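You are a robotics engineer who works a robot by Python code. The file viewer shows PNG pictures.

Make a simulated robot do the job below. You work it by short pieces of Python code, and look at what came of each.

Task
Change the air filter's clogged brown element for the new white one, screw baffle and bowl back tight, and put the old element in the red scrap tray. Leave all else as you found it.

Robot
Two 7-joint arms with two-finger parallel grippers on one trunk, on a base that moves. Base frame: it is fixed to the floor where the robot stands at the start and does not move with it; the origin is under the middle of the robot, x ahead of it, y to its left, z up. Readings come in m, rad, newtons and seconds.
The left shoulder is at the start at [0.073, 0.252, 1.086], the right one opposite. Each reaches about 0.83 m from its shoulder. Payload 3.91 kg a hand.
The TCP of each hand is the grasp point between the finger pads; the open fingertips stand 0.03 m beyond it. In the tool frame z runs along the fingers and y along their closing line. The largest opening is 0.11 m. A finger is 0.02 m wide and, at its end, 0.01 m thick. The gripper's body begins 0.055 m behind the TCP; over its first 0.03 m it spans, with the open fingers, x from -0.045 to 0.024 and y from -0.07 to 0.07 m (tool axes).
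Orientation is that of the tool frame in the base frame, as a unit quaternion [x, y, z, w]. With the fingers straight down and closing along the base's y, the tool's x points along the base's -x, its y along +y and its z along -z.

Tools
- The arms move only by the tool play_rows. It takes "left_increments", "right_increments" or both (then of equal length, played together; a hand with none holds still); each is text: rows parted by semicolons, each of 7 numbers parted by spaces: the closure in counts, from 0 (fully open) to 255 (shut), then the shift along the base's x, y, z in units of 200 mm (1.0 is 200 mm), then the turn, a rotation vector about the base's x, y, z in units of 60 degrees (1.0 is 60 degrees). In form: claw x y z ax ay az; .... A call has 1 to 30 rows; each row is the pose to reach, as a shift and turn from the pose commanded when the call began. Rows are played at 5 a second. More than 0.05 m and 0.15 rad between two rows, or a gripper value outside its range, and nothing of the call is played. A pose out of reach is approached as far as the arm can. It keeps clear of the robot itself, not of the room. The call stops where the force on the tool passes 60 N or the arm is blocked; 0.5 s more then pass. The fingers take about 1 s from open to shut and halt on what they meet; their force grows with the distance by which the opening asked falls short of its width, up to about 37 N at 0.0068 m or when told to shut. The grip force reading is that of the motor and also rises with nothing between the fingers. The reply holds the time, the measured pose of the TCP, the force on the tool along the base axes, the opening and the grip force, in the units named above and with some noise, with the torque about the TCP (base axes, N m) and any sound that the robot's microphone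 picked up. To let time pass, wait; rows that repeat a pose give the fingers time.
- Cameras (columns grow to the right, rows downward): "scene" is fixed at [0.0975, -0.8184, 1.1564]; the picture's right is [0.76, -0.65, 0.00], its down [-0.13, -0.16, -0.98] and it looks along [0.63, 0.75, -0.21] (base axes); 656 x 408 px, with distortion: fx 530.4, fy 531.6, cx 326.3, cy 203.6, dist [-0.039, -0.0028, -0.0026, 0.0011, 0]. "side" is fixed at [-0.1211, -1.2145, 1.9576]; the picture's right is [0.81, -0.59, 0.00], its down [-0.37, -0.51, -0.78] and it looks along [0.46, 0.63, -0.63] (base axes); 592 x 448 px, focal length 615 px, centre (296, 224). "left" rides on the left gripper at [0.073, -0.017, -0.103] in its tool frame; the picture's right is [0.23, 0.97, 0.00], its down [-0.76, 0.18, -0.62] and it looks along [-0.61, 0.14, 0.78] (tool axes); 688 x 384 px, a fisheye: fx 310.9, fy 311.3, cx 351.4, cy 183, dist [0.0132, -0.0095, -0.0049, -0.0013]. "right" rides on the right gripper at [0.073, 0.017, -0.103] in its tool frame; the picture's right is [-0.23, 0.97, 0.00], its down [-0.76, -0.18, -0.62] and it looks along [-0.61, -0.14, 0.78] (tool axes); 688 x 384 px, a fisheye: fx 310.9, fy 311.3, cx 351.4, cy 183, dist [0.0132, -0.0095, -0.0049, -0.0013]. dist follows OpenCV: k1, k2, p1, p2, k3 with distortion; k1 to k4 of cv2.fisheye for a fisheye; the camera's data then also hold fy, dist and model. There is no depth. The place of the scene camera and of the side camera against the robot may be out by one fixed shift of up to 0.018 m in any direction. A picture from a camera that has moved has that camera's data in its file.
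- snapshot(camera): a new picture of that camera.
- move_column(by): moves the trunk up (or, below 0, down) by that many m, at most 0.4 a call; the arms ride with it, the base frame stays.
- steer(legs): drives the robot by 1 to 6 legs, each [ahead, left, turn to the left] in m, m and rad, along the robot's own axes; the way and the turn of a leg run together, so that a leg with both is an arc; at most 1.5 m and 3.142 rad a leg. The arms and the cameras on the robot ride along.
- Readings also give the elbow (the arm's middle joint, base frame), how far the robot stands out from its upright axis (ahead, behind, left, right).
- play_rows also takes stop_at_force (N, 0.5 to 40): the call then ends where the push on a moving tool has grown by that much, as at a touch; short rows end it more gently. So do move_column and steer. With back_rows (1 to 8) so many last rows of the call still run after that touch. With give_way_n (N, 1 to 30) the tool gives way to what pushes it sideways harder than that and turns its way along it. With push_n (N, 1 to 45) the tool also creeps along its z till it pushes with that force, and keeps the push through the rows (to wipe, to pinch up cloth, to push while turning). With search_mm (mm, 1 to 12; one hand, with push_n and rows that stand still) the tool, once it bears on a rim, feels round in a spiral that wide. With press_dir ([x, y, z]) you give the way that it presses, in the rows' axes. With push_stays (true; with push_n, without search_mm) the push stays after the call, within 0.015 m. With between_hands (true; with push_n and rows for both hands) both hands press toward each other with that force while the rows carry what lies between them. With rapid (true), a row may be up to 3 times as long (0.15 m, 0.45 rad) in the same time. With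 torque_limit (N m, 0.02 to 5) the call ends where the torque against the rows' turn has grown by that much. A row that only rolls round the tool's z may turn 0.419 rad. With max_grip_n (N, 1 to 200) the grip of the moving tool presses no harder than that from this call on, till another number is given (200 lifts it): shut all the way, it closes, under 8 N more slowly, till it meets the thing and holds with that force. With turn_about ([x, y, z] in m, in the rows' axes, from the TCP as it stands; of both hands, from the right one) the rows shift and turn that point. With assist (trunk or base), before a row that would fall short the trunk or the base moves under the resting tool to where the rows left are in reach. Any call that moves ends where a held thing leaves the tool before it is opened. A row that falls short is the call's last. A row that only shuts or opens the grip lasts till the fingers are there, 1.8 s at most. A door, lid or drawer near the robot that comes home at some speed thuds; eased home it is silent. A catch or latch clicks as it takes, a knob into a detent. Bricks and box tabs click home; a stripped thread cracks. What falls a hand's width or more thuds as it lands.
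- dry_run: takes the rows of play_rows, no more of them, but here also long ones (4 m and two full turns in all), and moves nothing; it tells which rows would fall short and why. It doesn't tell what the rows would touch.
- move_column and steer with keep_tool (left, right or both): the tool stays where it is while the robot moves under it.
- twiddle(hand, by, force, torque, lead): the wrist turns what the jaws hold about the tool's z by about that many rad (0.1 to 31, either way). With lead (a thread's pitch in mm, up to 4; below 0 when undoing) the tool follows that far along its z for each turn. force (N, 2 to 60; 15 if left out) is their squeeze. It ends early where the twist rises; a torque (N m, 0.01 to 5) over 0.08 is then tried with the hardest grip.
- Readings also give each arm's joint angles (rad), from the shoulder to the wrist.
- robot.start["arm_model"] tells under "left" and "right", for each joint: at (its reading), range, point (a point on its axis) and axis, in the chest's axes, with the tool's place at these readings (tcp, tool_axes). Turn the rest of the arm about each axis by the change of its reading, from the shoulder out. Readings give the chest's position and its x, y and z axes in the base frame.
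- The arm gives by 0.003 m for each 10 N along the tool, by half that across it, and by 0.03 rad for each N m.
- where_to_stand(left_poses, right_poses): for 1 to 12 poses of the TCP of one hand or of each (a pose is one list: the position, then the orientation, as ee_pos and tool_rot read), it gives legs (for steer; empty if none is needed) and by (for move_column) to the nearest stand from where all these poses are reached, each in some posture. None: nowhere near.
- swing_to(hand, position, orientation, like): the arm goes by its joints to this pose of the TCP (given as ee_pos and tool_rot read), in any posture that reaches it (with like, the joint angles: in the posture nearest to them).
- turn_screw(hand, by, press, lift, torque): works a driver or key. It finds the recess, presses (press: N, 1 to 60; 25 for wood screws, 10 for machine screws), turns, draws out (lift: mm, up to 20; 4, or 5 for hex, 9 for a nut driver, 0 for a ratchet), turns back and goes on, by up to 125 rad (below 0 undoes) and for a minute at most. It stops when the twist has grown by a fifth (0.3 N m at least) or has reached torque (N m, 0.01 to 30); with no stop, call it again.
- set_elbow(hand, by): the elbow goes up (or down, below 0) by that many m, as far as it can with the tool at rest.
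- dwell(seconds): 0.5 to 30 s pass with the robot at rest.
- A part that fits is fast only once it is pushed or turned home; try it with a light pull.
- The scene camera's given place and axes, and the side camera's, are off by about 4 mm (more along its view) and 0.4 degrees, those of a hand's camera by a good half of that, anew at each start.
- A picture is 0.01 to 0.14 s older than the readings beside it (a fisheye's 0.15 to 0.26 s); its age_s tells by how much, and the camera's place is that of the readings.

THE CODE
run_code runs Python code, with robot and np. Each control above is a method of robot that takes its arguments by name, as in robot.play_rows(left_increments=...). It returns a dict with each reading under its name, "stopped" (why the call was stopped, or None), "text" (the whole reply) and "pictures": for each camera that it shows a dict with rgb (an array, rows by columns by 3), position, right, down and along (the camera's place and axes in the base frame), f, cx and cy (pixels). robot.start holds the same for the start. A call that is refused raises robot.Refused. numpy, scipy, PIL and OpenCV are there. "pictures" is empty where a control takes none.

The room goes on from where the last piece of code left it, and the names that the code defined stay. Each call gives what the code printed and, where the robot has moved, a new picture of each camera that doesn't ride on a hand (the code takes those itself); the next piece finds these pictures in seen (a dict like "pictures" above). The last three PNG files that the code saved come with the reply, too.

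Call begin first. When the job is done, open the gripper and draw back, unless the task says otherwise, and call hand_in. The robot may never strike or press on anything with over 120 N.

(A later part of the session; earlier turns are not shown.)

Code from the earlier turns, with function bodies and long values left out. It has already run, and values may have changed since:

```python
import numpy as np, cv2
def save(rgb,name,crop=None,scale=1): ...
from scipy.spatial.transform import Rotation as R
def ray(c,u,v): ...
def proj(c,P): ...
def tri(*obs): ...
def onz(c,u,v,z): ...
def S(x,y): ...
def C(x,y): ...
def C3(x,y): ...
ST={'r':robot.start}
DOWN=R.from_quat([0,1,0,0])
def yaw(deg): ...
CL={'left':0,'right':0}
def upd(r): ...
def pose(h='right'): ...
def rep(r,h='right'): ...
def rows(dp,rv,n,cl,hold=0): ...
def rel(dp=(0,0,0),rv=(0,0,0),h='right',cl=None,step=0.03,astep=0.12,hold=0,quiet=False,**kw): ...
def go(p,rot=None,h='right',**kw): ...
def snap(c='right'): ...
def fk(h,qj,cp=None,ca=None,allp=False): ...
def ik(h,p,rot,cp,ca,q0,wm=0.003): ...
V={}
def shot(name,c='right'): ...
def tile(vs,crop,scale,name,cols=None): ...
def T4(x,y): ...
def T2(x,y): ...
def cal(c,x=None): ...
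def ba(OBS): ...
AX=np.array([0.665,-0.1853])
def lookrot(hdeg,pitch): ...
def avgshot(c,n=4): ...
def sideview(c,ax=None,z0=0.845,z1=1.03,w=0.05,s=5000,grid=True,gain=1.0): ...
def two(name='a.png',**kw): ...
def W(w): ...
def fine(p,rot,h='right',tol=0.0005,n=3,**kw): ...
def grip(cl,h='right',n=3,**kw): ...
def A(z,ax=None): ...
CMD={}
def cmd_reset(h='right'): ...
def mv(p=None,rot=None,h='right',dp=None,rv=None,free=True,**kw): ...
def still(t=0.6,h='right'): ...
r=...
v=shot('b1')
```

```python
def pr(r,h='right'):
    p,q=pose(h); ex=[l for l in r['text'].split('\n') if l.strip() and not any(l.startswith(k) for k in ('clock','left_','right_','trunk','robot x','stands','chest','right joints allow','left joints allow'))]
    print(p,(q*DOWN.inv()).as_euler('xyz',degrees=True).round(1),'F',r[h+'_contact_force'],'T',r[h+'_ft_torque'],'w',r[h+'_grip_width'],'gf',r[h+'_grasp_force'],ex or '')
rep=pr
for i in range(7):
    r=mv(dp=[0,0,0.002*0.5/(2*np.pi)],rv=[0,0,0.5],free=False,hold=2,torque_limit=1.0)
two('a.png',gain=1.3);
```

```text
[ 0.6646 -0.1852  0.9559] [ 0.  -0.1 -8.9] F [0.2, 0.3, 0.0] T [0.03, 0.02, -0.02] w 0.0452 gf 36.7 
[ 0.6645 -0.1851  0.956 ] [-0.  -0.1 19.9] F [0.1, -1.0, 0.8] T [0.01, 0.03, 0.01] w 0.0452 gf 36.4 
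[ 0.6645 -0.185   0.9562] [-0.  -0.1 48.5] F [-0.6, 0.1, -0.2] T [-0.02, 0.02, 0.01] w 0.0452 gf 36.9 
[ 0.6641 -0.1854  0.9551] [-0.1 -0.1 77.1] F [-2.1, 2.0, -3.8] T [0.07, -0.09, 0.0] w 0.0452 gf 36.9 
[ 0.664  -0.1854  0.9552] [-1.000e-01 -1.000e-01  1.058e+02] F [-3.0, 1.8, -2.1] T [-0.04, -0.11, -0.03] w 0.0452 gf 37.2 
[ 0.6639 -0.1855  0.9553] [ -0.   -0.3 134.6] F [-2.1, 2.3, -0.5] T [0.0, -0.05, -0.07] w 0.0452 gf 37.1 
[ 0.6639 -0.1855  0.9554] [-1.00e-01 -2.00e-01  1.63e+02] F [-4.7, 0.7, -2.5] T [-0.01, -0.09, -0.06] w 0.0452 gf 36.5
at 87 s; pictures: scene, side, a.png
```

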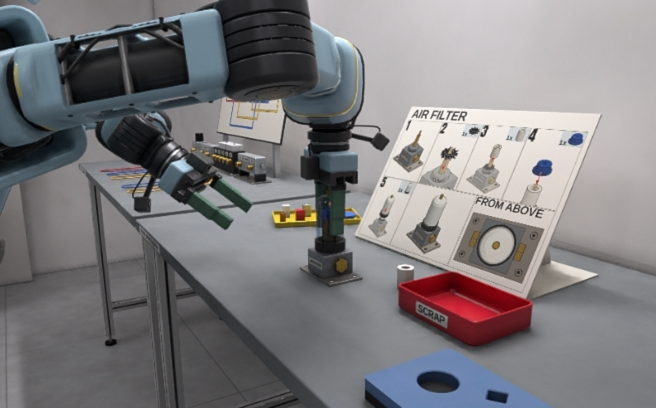

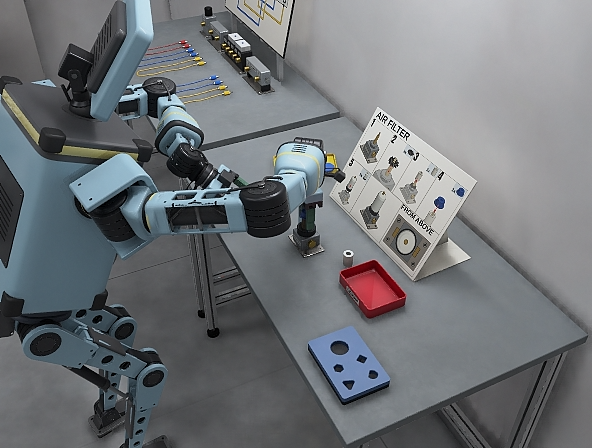

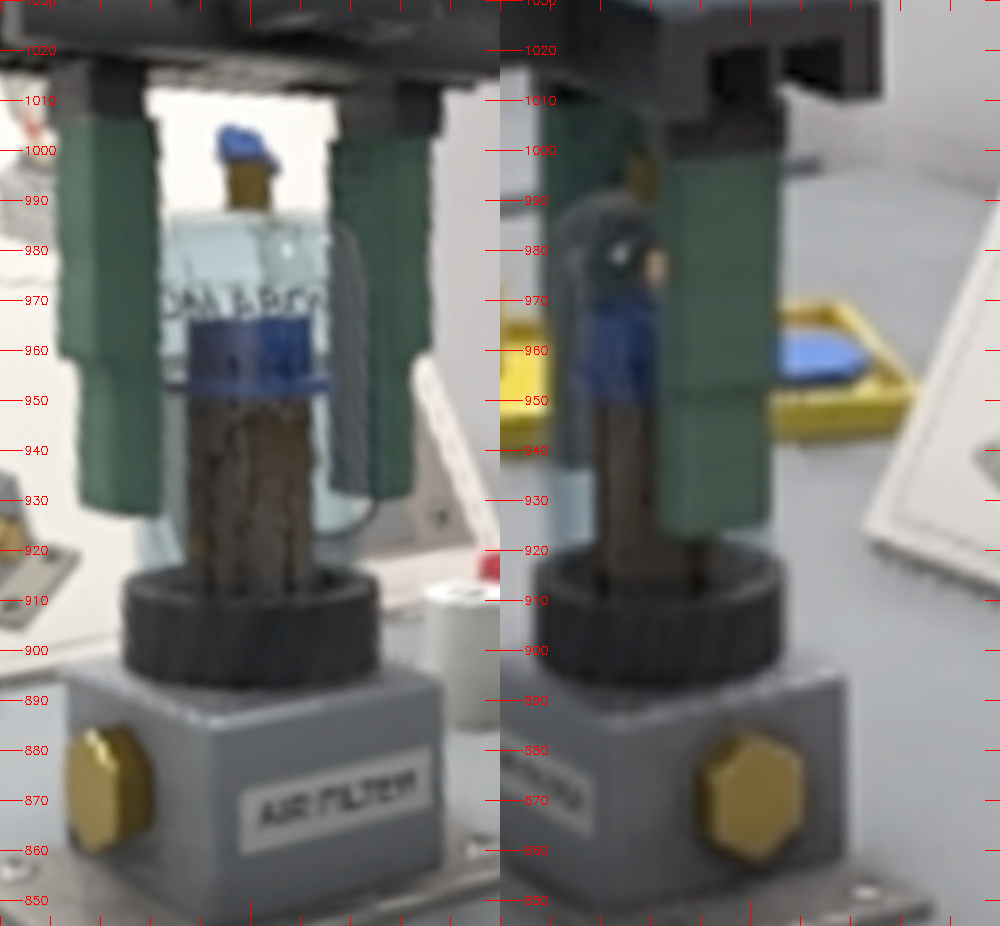

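```python
grip(W(0.058),n=2)
mv(A(0.956),yaw(90),astep=0.14,quiet=True)
mv(A(0.956),yaw(0),astep=0.14,hold=1)
r=upd(robot.twiddle(hand='right',by=-6.3,force=15,lead=-2)); pr(r); cmd_reset()
two('a.png',gain=1.3);
```

```text
[ 0.6644 -0.1845  0.9548] [-1.00e-01 -2.00e-01  1.63e+02] F [0.0, -0.2, -0.2] T [0.01, -0.04, 0.02] w 0.058 gf 0.0 
[ 0.6657 -0.1858  0.9575] [-0.1  0.2  0.1] F [0.2, 0.3, 0.9] T [-0.01, -0.01, -0.04] w 0.058 gf 0.2 
[ 0.6656 -0.1849  0.9569] [-5.00e-01  1.00e-01 -1.79e+02] F [0.1, 0.0, -0.1] T [-0.03, 0.02, 0.0] w 0.068 gf 0.0 ['fingers rolled: -6.301', 'strokes: 3']
at 118 s; pictures: scene, side, a.png
```

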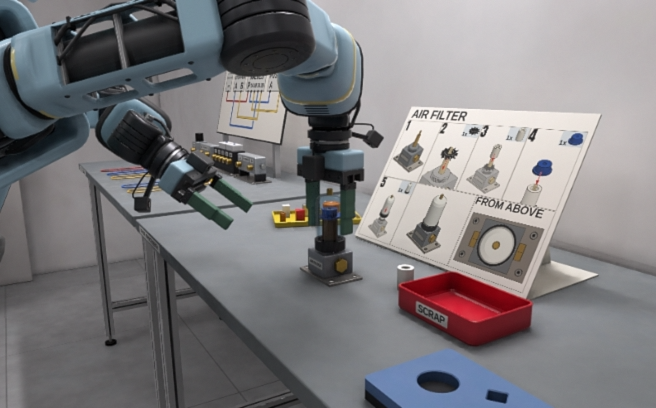

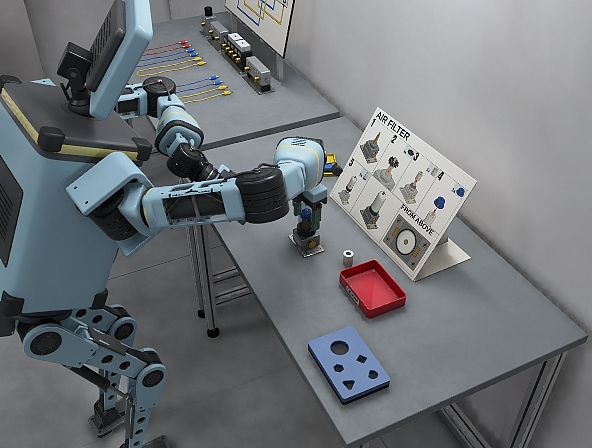

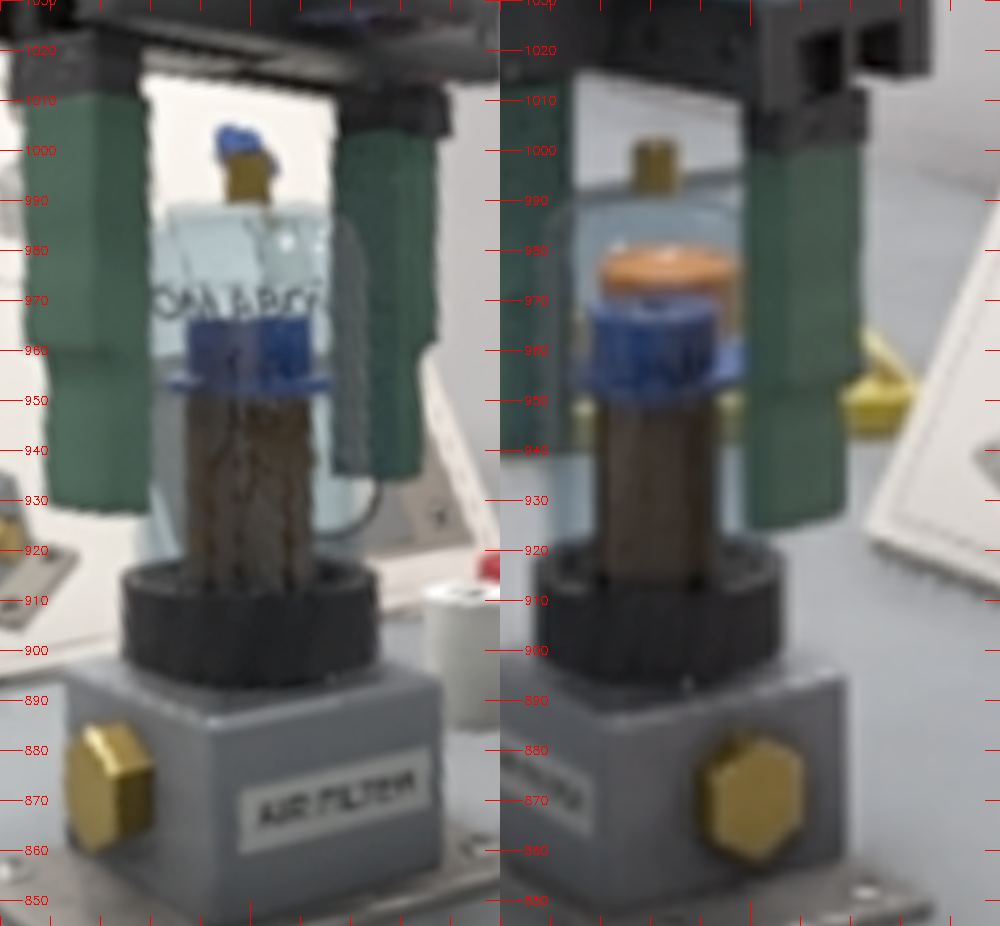

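```python
r=upd(robot.twiddle(hand='right',by=-12.6,force=15,lead=-1.5)); pr(r); cmd_reset()
two('a.png',gain=1.3);
```

```text
[ 0.6658 -0.186   0.9665] [  -0.    -0.9 -176.7] F [0.2, -0.3, -0.7] T [0.0, -0.03, 0.04] w 0.0452 gf 14.4 ['fingers rolled: -12.601', 'strokes: 5', 'stopped: it has come off its thread and is still held']
at 176 s; pictures: scene, side, a.png
```

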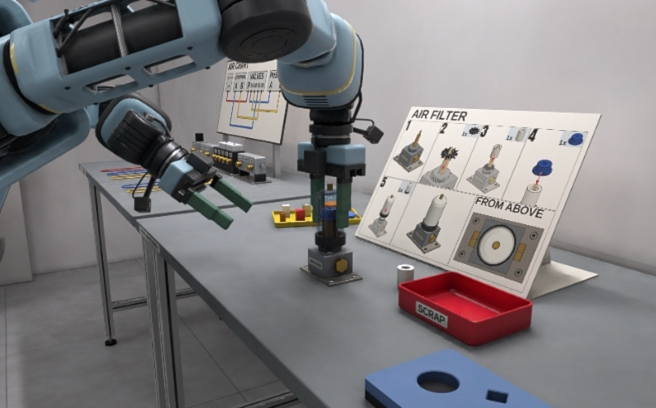

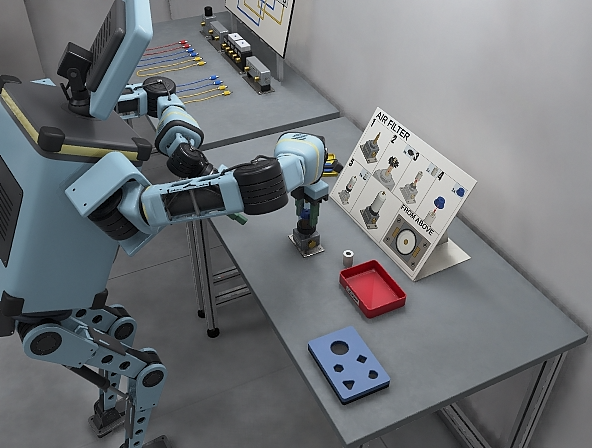

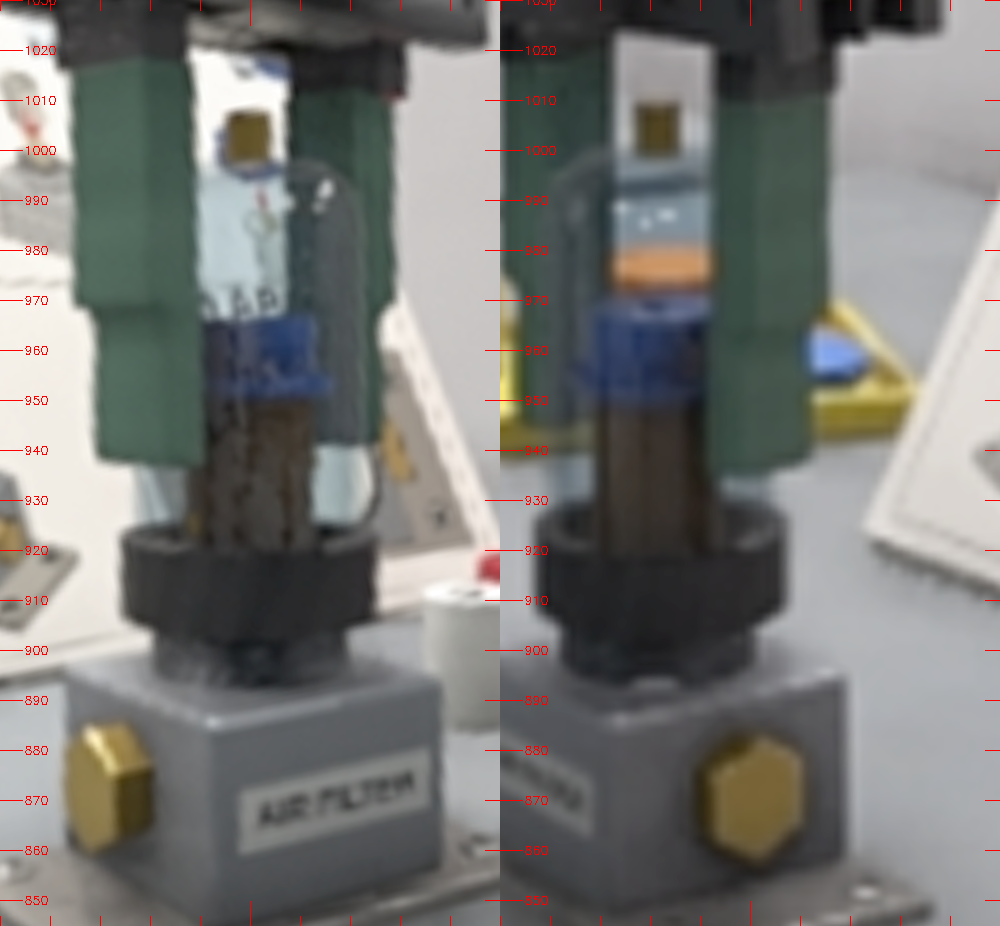

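```python
CL['right']=255
v=shot('bowl_held0')
mv(dp=[-0.0005,0.0005,0.03],step=0.003,stop_at_force=6,max_grip_n=20)
mv(dp=[0,0,0.06],step=0.005,stop_at_force=6)
two('a.png',gain=1.3,z0=0.87,z1=1.06);
v=shot('bowl_held1'); save(v['rgb'],'b.png',None,2)
```

```text
[ 0.6658 -0.1852  0.9947] [  -0.    -0.8 -176.7] F [-0.3, -0.7, -0.1] T [-0.02, 0.0, 0.03] w 0.0453 gf 19.0 
[ 0.6644 -0.185   1.0564] [  -0.    -0.9 -176.7] F [-0.8, -0.2, -0.9] T [0.0, -0.02, -0.01] w 0.0453 gf 19.6
at 183 s; pictures: scene, side, a.png, b.png
```

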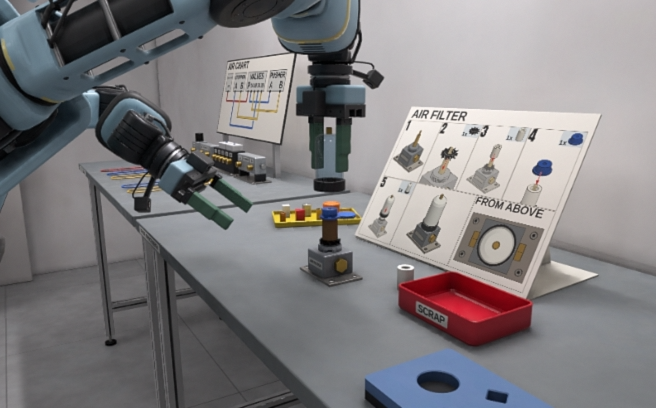

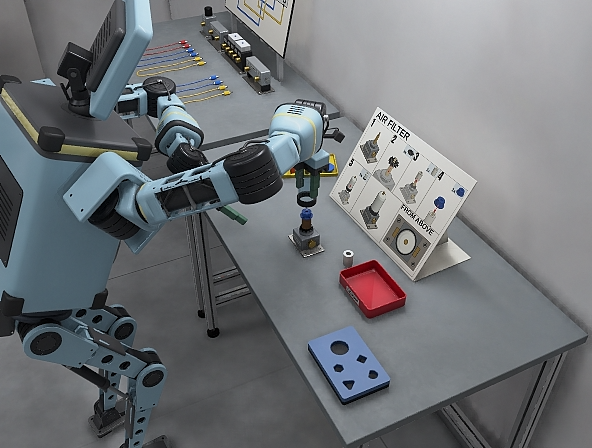

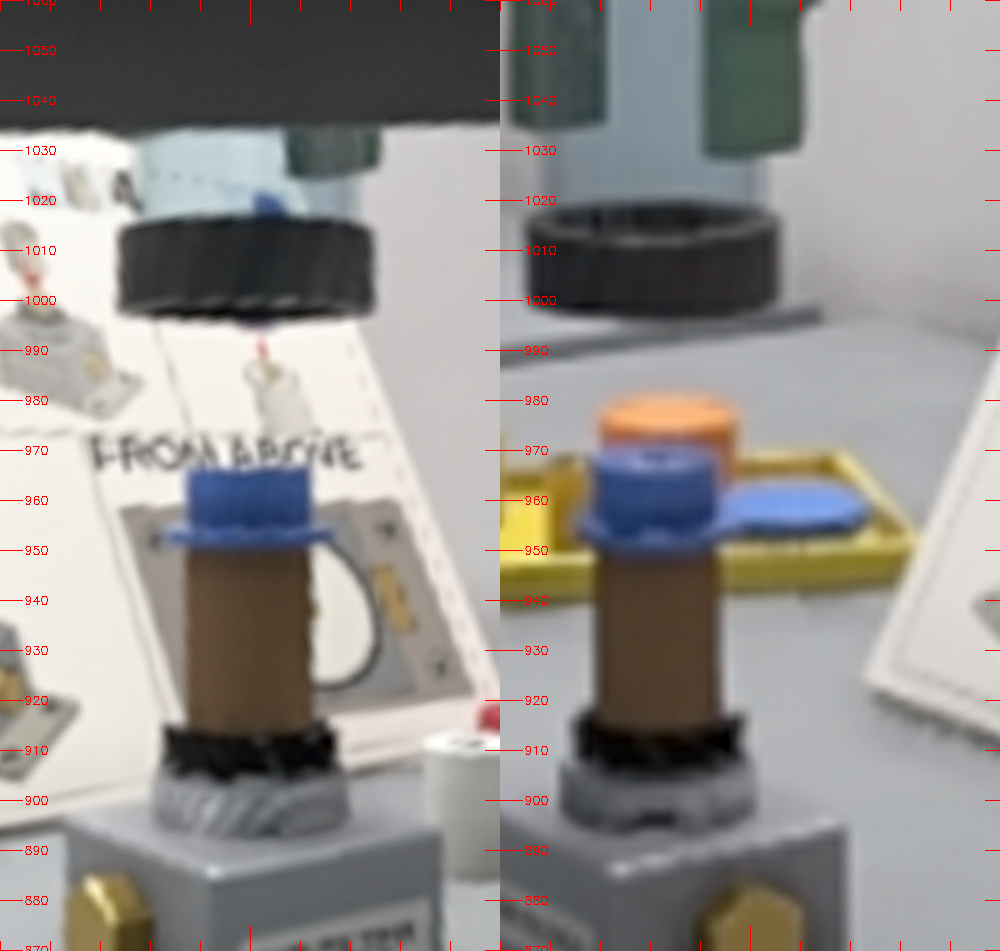

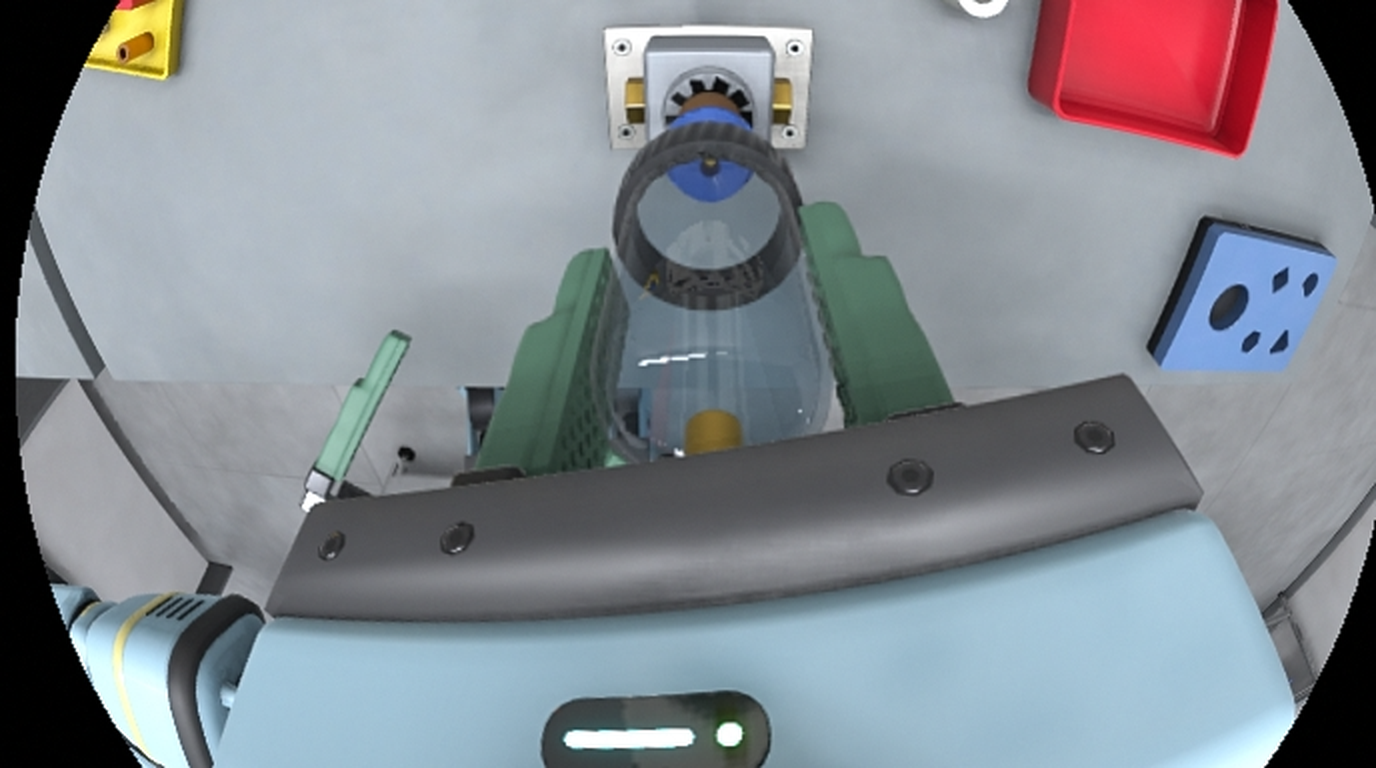

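```python
BP=np.array([0.53,-0.39])
mv(A(1.06,(AX+BP)/2),rv=[0,0,-np.radians(91.6)],astep=0.12)
mv(A(1.05,BP),rv=[0,0,-np.radians(91.7)],astep=0.12)
mv(A(0.93,BP),step=0.02,hold=1)
mv(dp=[0,0,-0.022],step=0.0015,stop_at_force=3)
still()
v=shot('bowl_park'); save(v['rgb'],'b.png',None,2)
```

```text
[ 0.5971 -0.2863  1.0589] [-0.  -1.  91.8] F [0.1, -0.2, -0.8] T [-0.01, -0.03, -0.03] w 0.0453 gf 19.0 
[ 0.5295 -0.3908  1.0496] [ 0.1 -0.9 -0.2] F [0.4, 0.1, -1.0] T [0.04, 0.02, 0.02] w 0.0453 gf 19.3 
[ 0.5298 -0.3907  0.9313] [ 0.1 -0.9 -0.1] F [0.4, -0.4, -0.8] T [0.0, 0.01, 0.01] w 0.0453 gf 19.3 
[ 0.5307 -0.3892  0.9109] [ 0.  -1.  -0.1] F [0.4, 0.0, 0.9] T [0.02, 0.0, -0.01] w 0.0453 gf 19.6 ["stopped in row 15 (right hand): the force on the tool changed by as much as was asked; the commanded pose now lies on the row's line, as far along as the tool got"]
[ 0.5307 -0.3892  0.9109] [ 0.1 -1.  -0.1] F [-0.1, -1.1, -0.5] T [-0.03, -0.06, 0.03] w 0.0453 gf 19.5
at 197 s; pictures: scene, side, b.png
```

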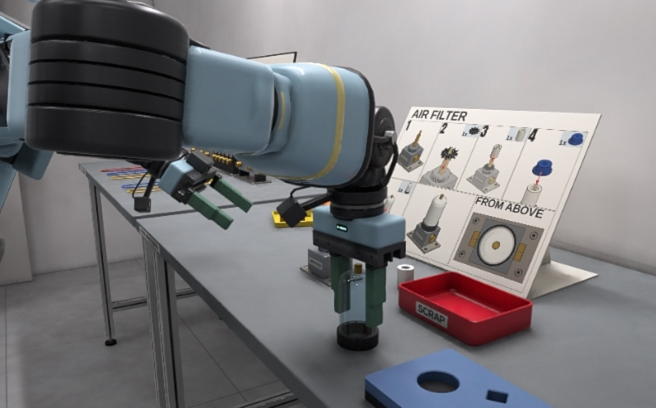

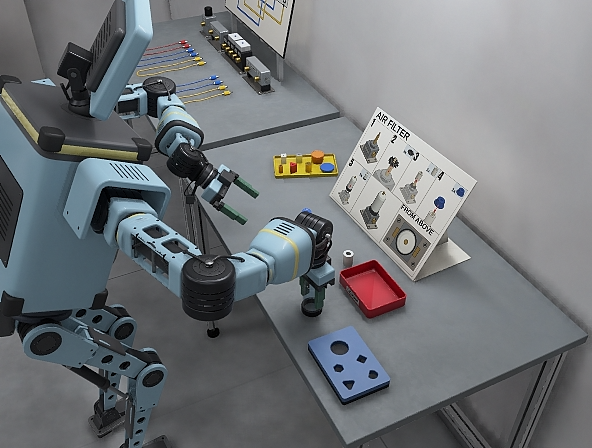

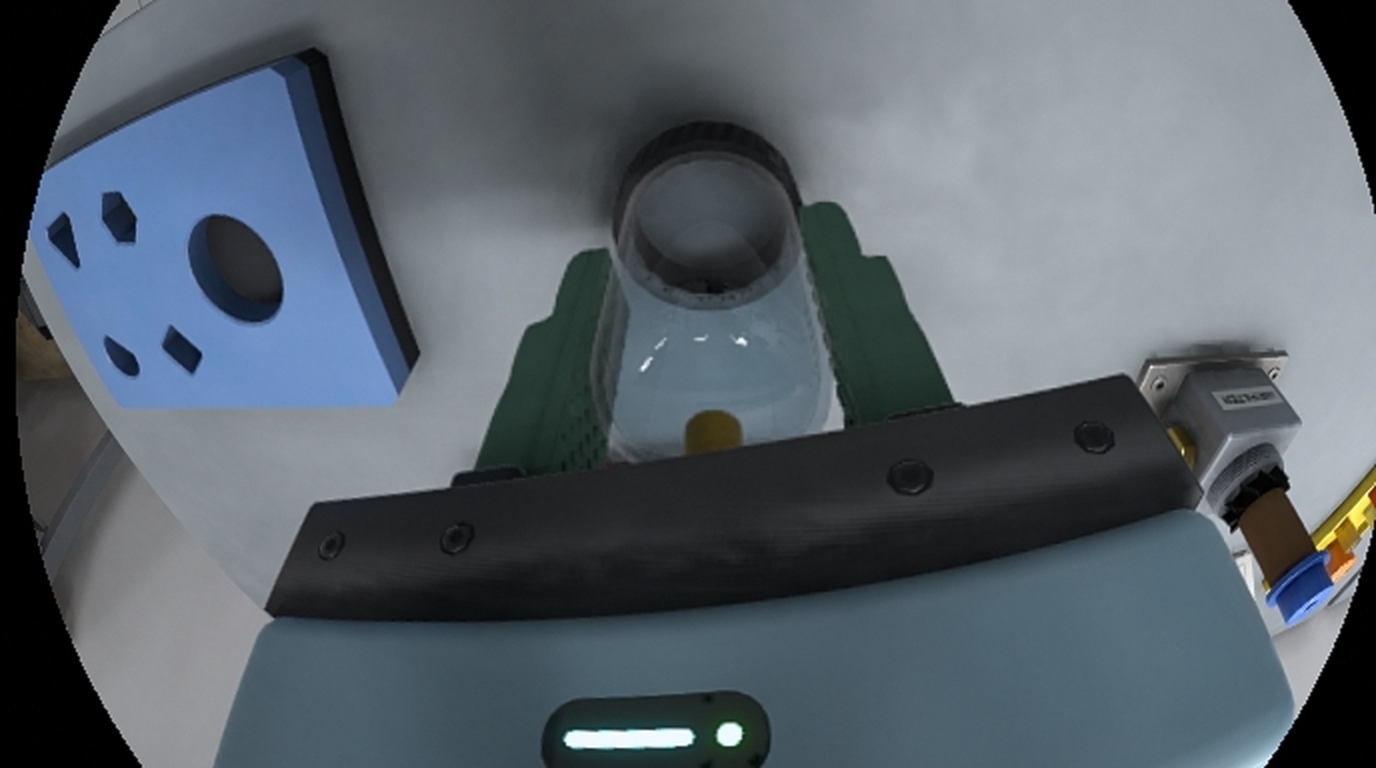

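```python
BOWL_POSE=pose()
grip(W(0.062),n=3)
v=shot('bowl_rel')
mv(dp=[0,0,0.09],step=0.015,stop_at_force=6)
v2_=shot('bowl_rel2')
mv(A(1.03,BP),yaw(0),quiet=True)
mv(A(1.03),yaw(-50),cl=W(0.045),hold=1)
mv(A(1.005),yaw(-50),hold=1)
v=shot('c0')
tile([V['bowl_rel'],V['bowl_rel2'],V['c0']],(260,0,460,240),2.5,'b.png')
two('a.png',gain=1.3);
```

```text
[ 0.5307 -0.3892  0.9109] [ 0.1 -1.  -0.1] F [0.3, -0.8, -0.8] T [0.02, 0.0, 0.0] w 0.0622 gf 0.1 
[ 0.5308 -0.39    1.0008] [ 0.1 -1.  -0.1] F [0.1, 0.5, -0.3] T [0.0, 0.03, 0.01] w 0.0622 gf 0.1 
[ 0.6663 -0.1875  1.0313] [  0.    0.3 -50.1] F [-0.1, -0.1, -0.1] T [-0.02, -0.02, -0.05] w 0.0449 gf 0.1 
[ 0.6639 -0.187   1.0063] [  0.    0.3 -49.9] F [0.6, 0.0, -0.3] T [0.03, 0.01, 0.01] w 0.0449 gf 0.0
at 209 s; pictures: scene, side, b.png, a.png
```

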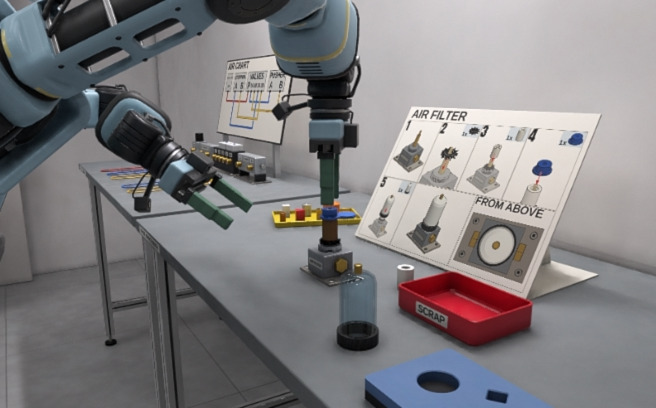

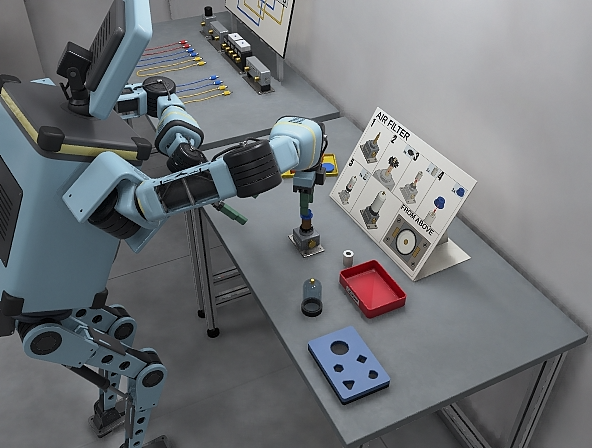

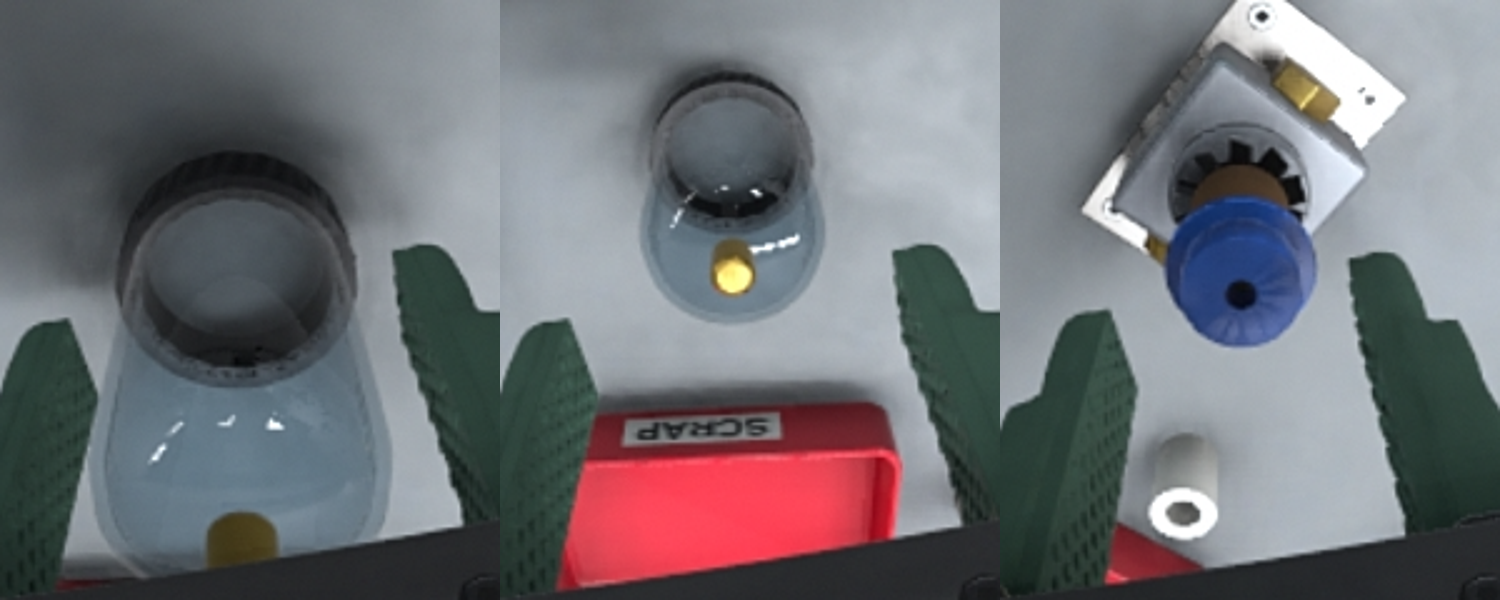

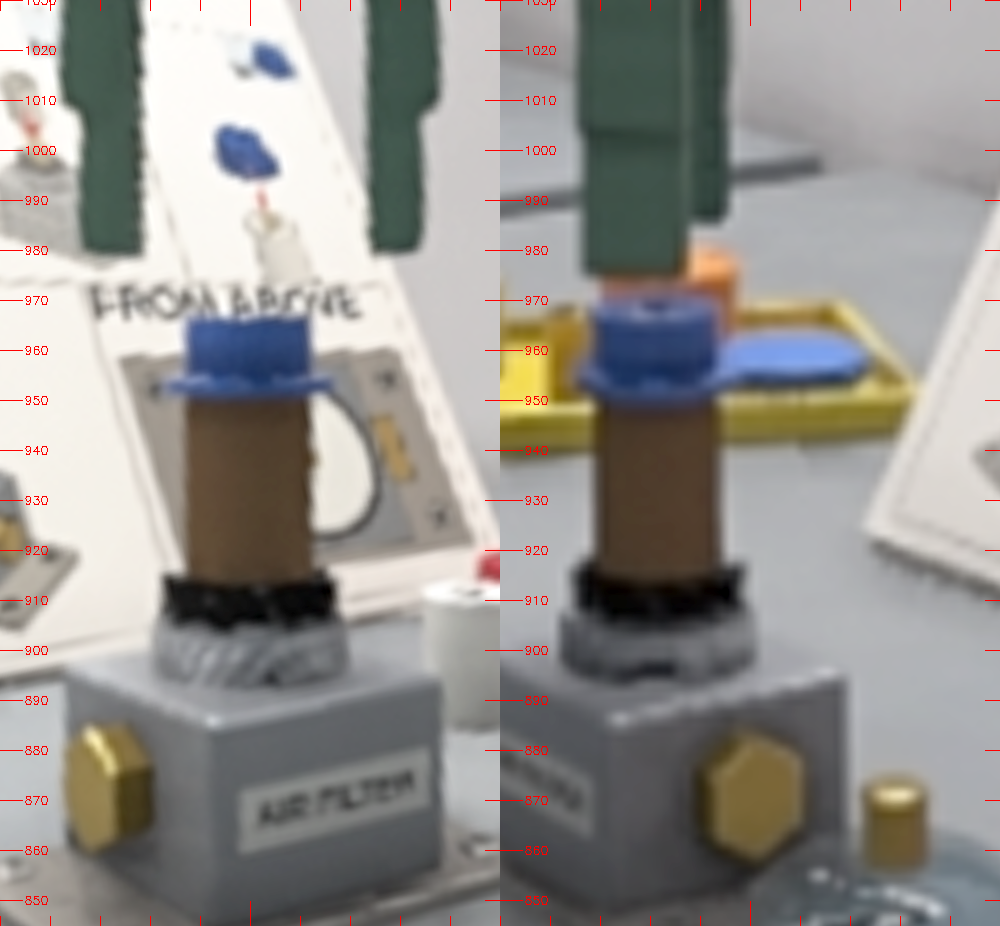

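```python
mv(A(0.995),yaw(-50),hold=1)
mv(A(0.988),yaw(-50),hold=1)
mv(A(0.9835),yaw(-50),hold=1)
print(CMD['right'][0])
two('a.png',gain=1.3,z0=0.92,z1=1.0,w=0.04,s=8000);
```

```text
[ 0.6653 -0.1858  0.9958] [ -0.1   0.3 -49.9] F [0.3, 0.2, -0.3] T [-0.03, 0.01, 0.0] w 0.0449 gf 0.1 
[ 0.6641 -0.1858  0.9869] [  0.    0.3 -49.9] F [0.4, 0.0, 0.9] T [0.0, -0.01, -0.01] w 0.0449 gf 0.0 
[ 0.6647 -0.1866  0.9833] [  0.    0.3 -49.9] F [0.3, 1.0, 0.4] T [0.01, 0.02, -0.03] w 0.0449 gf 0.0 
[ 0.664955 -0.185495  0.98347 ]
at 210 s; pictures: scene, side, a.png
```

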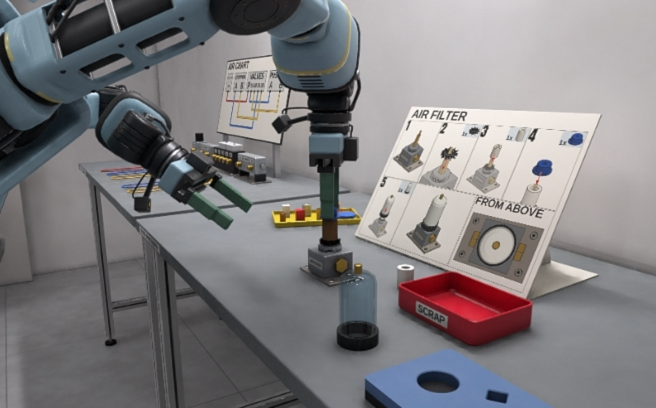

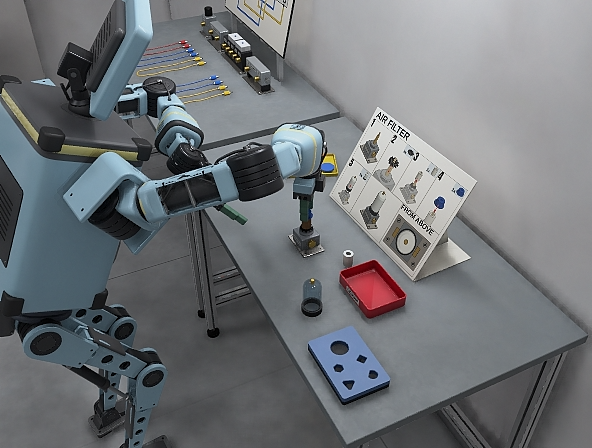

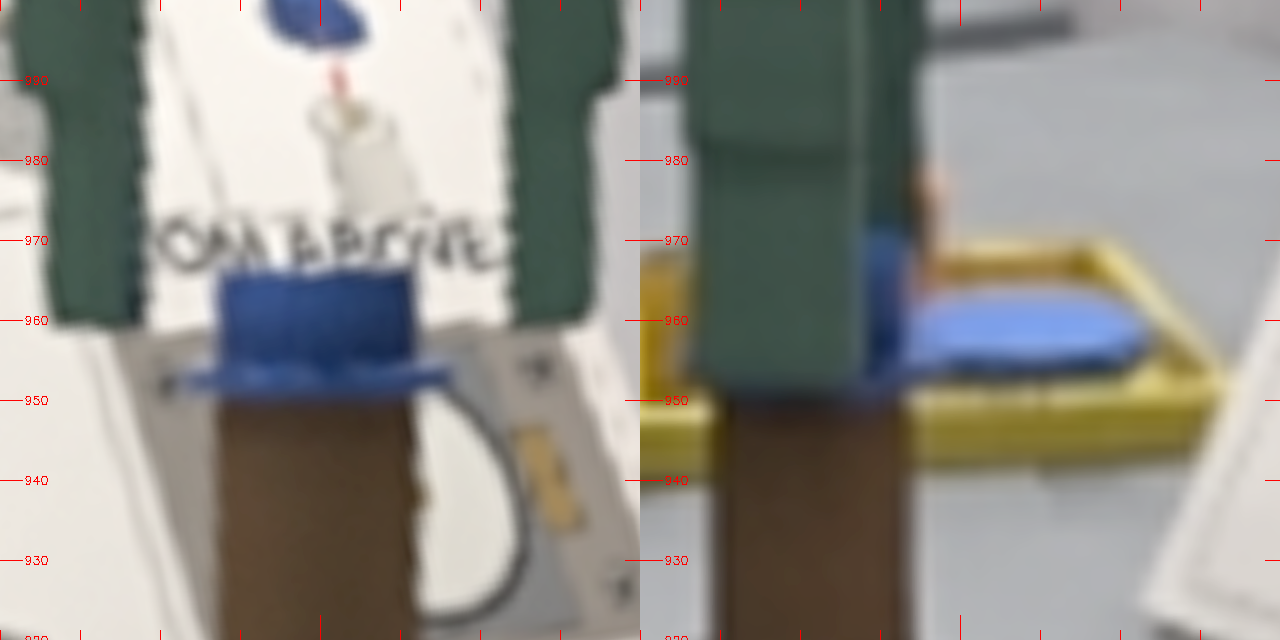

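```python
_two=two
def two(name='a.png',**kw):
    upd(robot.dwell(seconds=0.5)); return _two(name,**kw)
two('b.png',gain=1.3,z0=0.92,z1=1.0,w=0.04,s=8000);
mv(A(0.982)+[0.0003,0.0005,0],yaw(-50),hold=1)
two('a.png',gain=1.3,z0=0.92,z1=1.0,w=0.04,s=8000);
```

```text
[ 0.664  -0.1853  0.9818] [ -0.   -0.3 -49.9] F [0.4, 0.4, -0.2] T [0.0, 0.01, -0.01] w 0.0449 gf 0.0
at 212 s; pictures: scene, side, b.png, a.png
```

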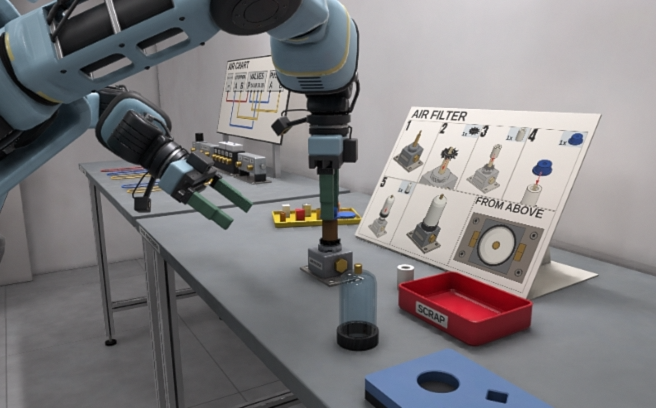

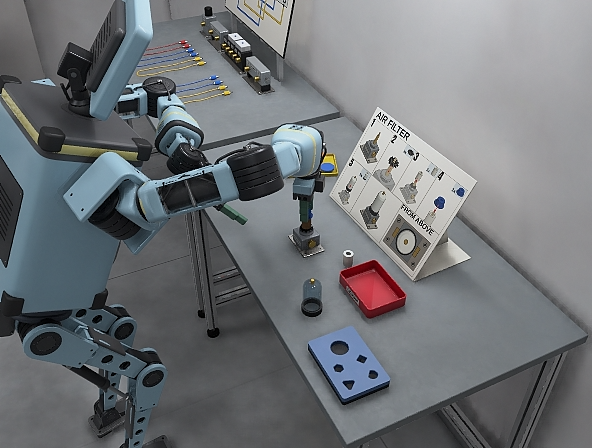

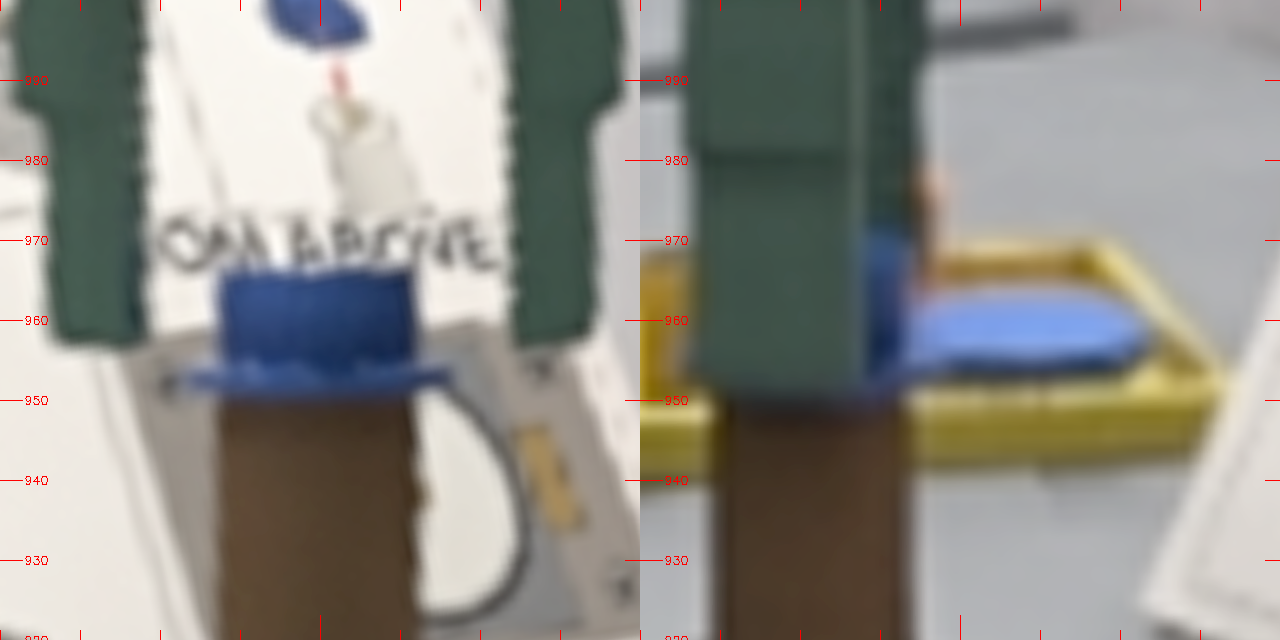

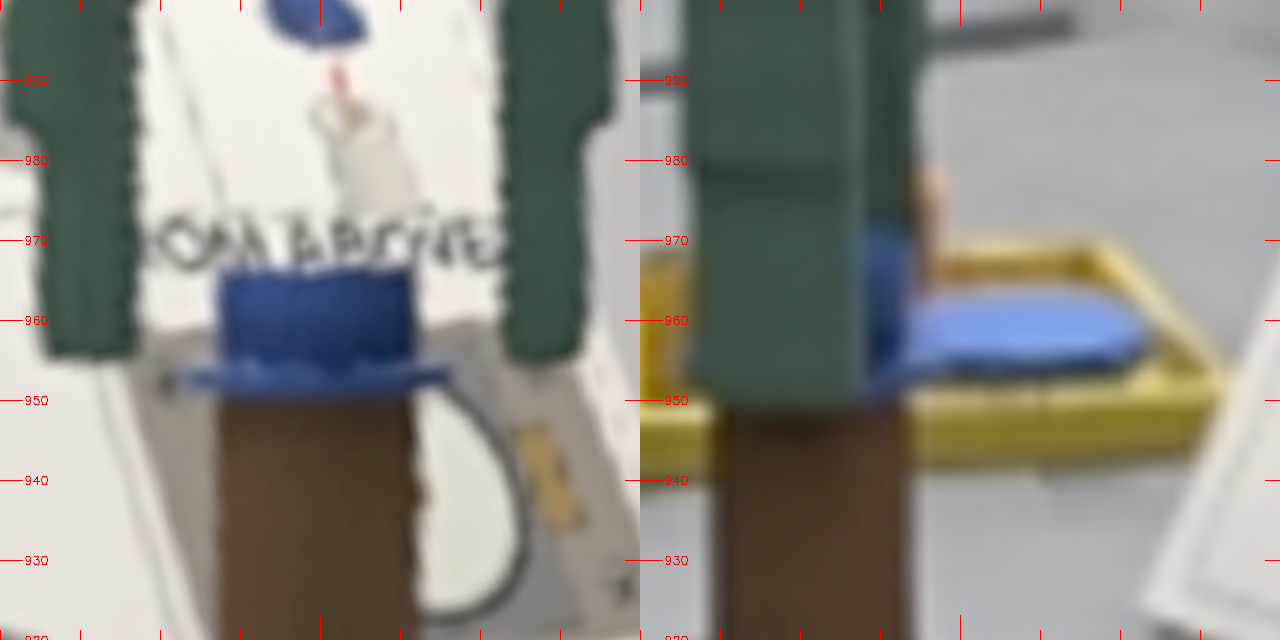

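```python
mv(dp=[0.0003,0,0.0012],hold=1)
grip(255,n=4,max_grip_n=200)
still()
v=shot('c1'); save(v['rgb'],'b.png',None,2)
for i in range(9):
    r=mv(rv=[0,0,0.02 if i<4 else 0.08],free=False,hold=2,torque_limit=0.8)
two('a.png',gain=1.3,z0=0.92,z1=1.0,w=0.04,s=8000);
```

```text
[ 0.6652 -0.1854  0.9834] [ -0.   -0.3 -49.9] F [-0.3, -0.1, -0.5] T [0.0, 0.03, 0.0] w 0.0449 gf 0.0 
[ 0.6649 -0.1853  0.982 ] [ -0.1  -0.3 -49.9] F [-2.3, -1.4, 0.5] T [-0.03, 0.07, -0.04] w 0.0244 gf 37.5 
[ 0.6649 -0.1853  0.982 ] [ -0.1  -0.3 -49.9] F [-1.7, -1.5, -0.1] T [-0.01, 0.07, -0.03] w 0.0244 gf 36.5 
[ 0.6649 -0.1853  0.982 ] [ -0.3  -0.2 -49.2] F [-2.1, -2.2, 0.1] T [-0.01, -0.03, -0.05] w 0.0244 gf 36.7 
[ 0.6649 -0.1853  0.982 ] [ -0.1  -0.3 -47.8] F [-3.0, -1.5, 0.2] T [-0.02, -0.01, -0.06] w 0.0244 gf 37.1 
[ 0.6649 -0.1853  0.982 ] [ -0.2  -0.3 -46.8] F [-2.0, -2.1, -0.2] T [0.02, 0.03, -0.03] w 0.0244 gf 37.1 
[ 0.6649 -0.1853  0.982 ] [ -0.2  -0.3 -45.4] F [-2.3, -2.3, -0.1] T [0.02, -0.01, -0.05] w 0.0244 gf 37.0 
[ 0.6648 -0.1853  0.982 ] [ -0.2  -0.3 -41.2] F [-3.5, -1.7, -0.1] T [0.03, 0.0, -0.05] w 0.0244 gf 37.2 
[ 0.6648 -0.1853  0.982 ] [ -0.3  -0.3 -36.3] F [-2.5, -2.0, -0.5] T [-0.02, 0.05, -0.13] w 0.0244 gf 37.0 
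[ 0.6648 -0.1854  0.982 ] [ -0.3  -0.3 -31.9] F [-2.4, -2.3, 0.6] T [0.09, -0.01, -0.1] w 0.0244 gf 37.1 
[ 0.6648 -0.1854  0.982 ] [ -0.3  -0.3 -27.3] F [-1.9, -2.2, 0.1] T [0.05, 0.01, -0.14] w 0.0244 gf 37.2 
[ 0.6648 -0.1854  0.982 ] [ -0.2  -0.3 -22.6] F [-2.6, -1.5, -0.4] T [0.05, -0.01, -0.07] w 0.0244 gf 36.9
at 222 s; pictures: scene, side, b.png, a.png
```

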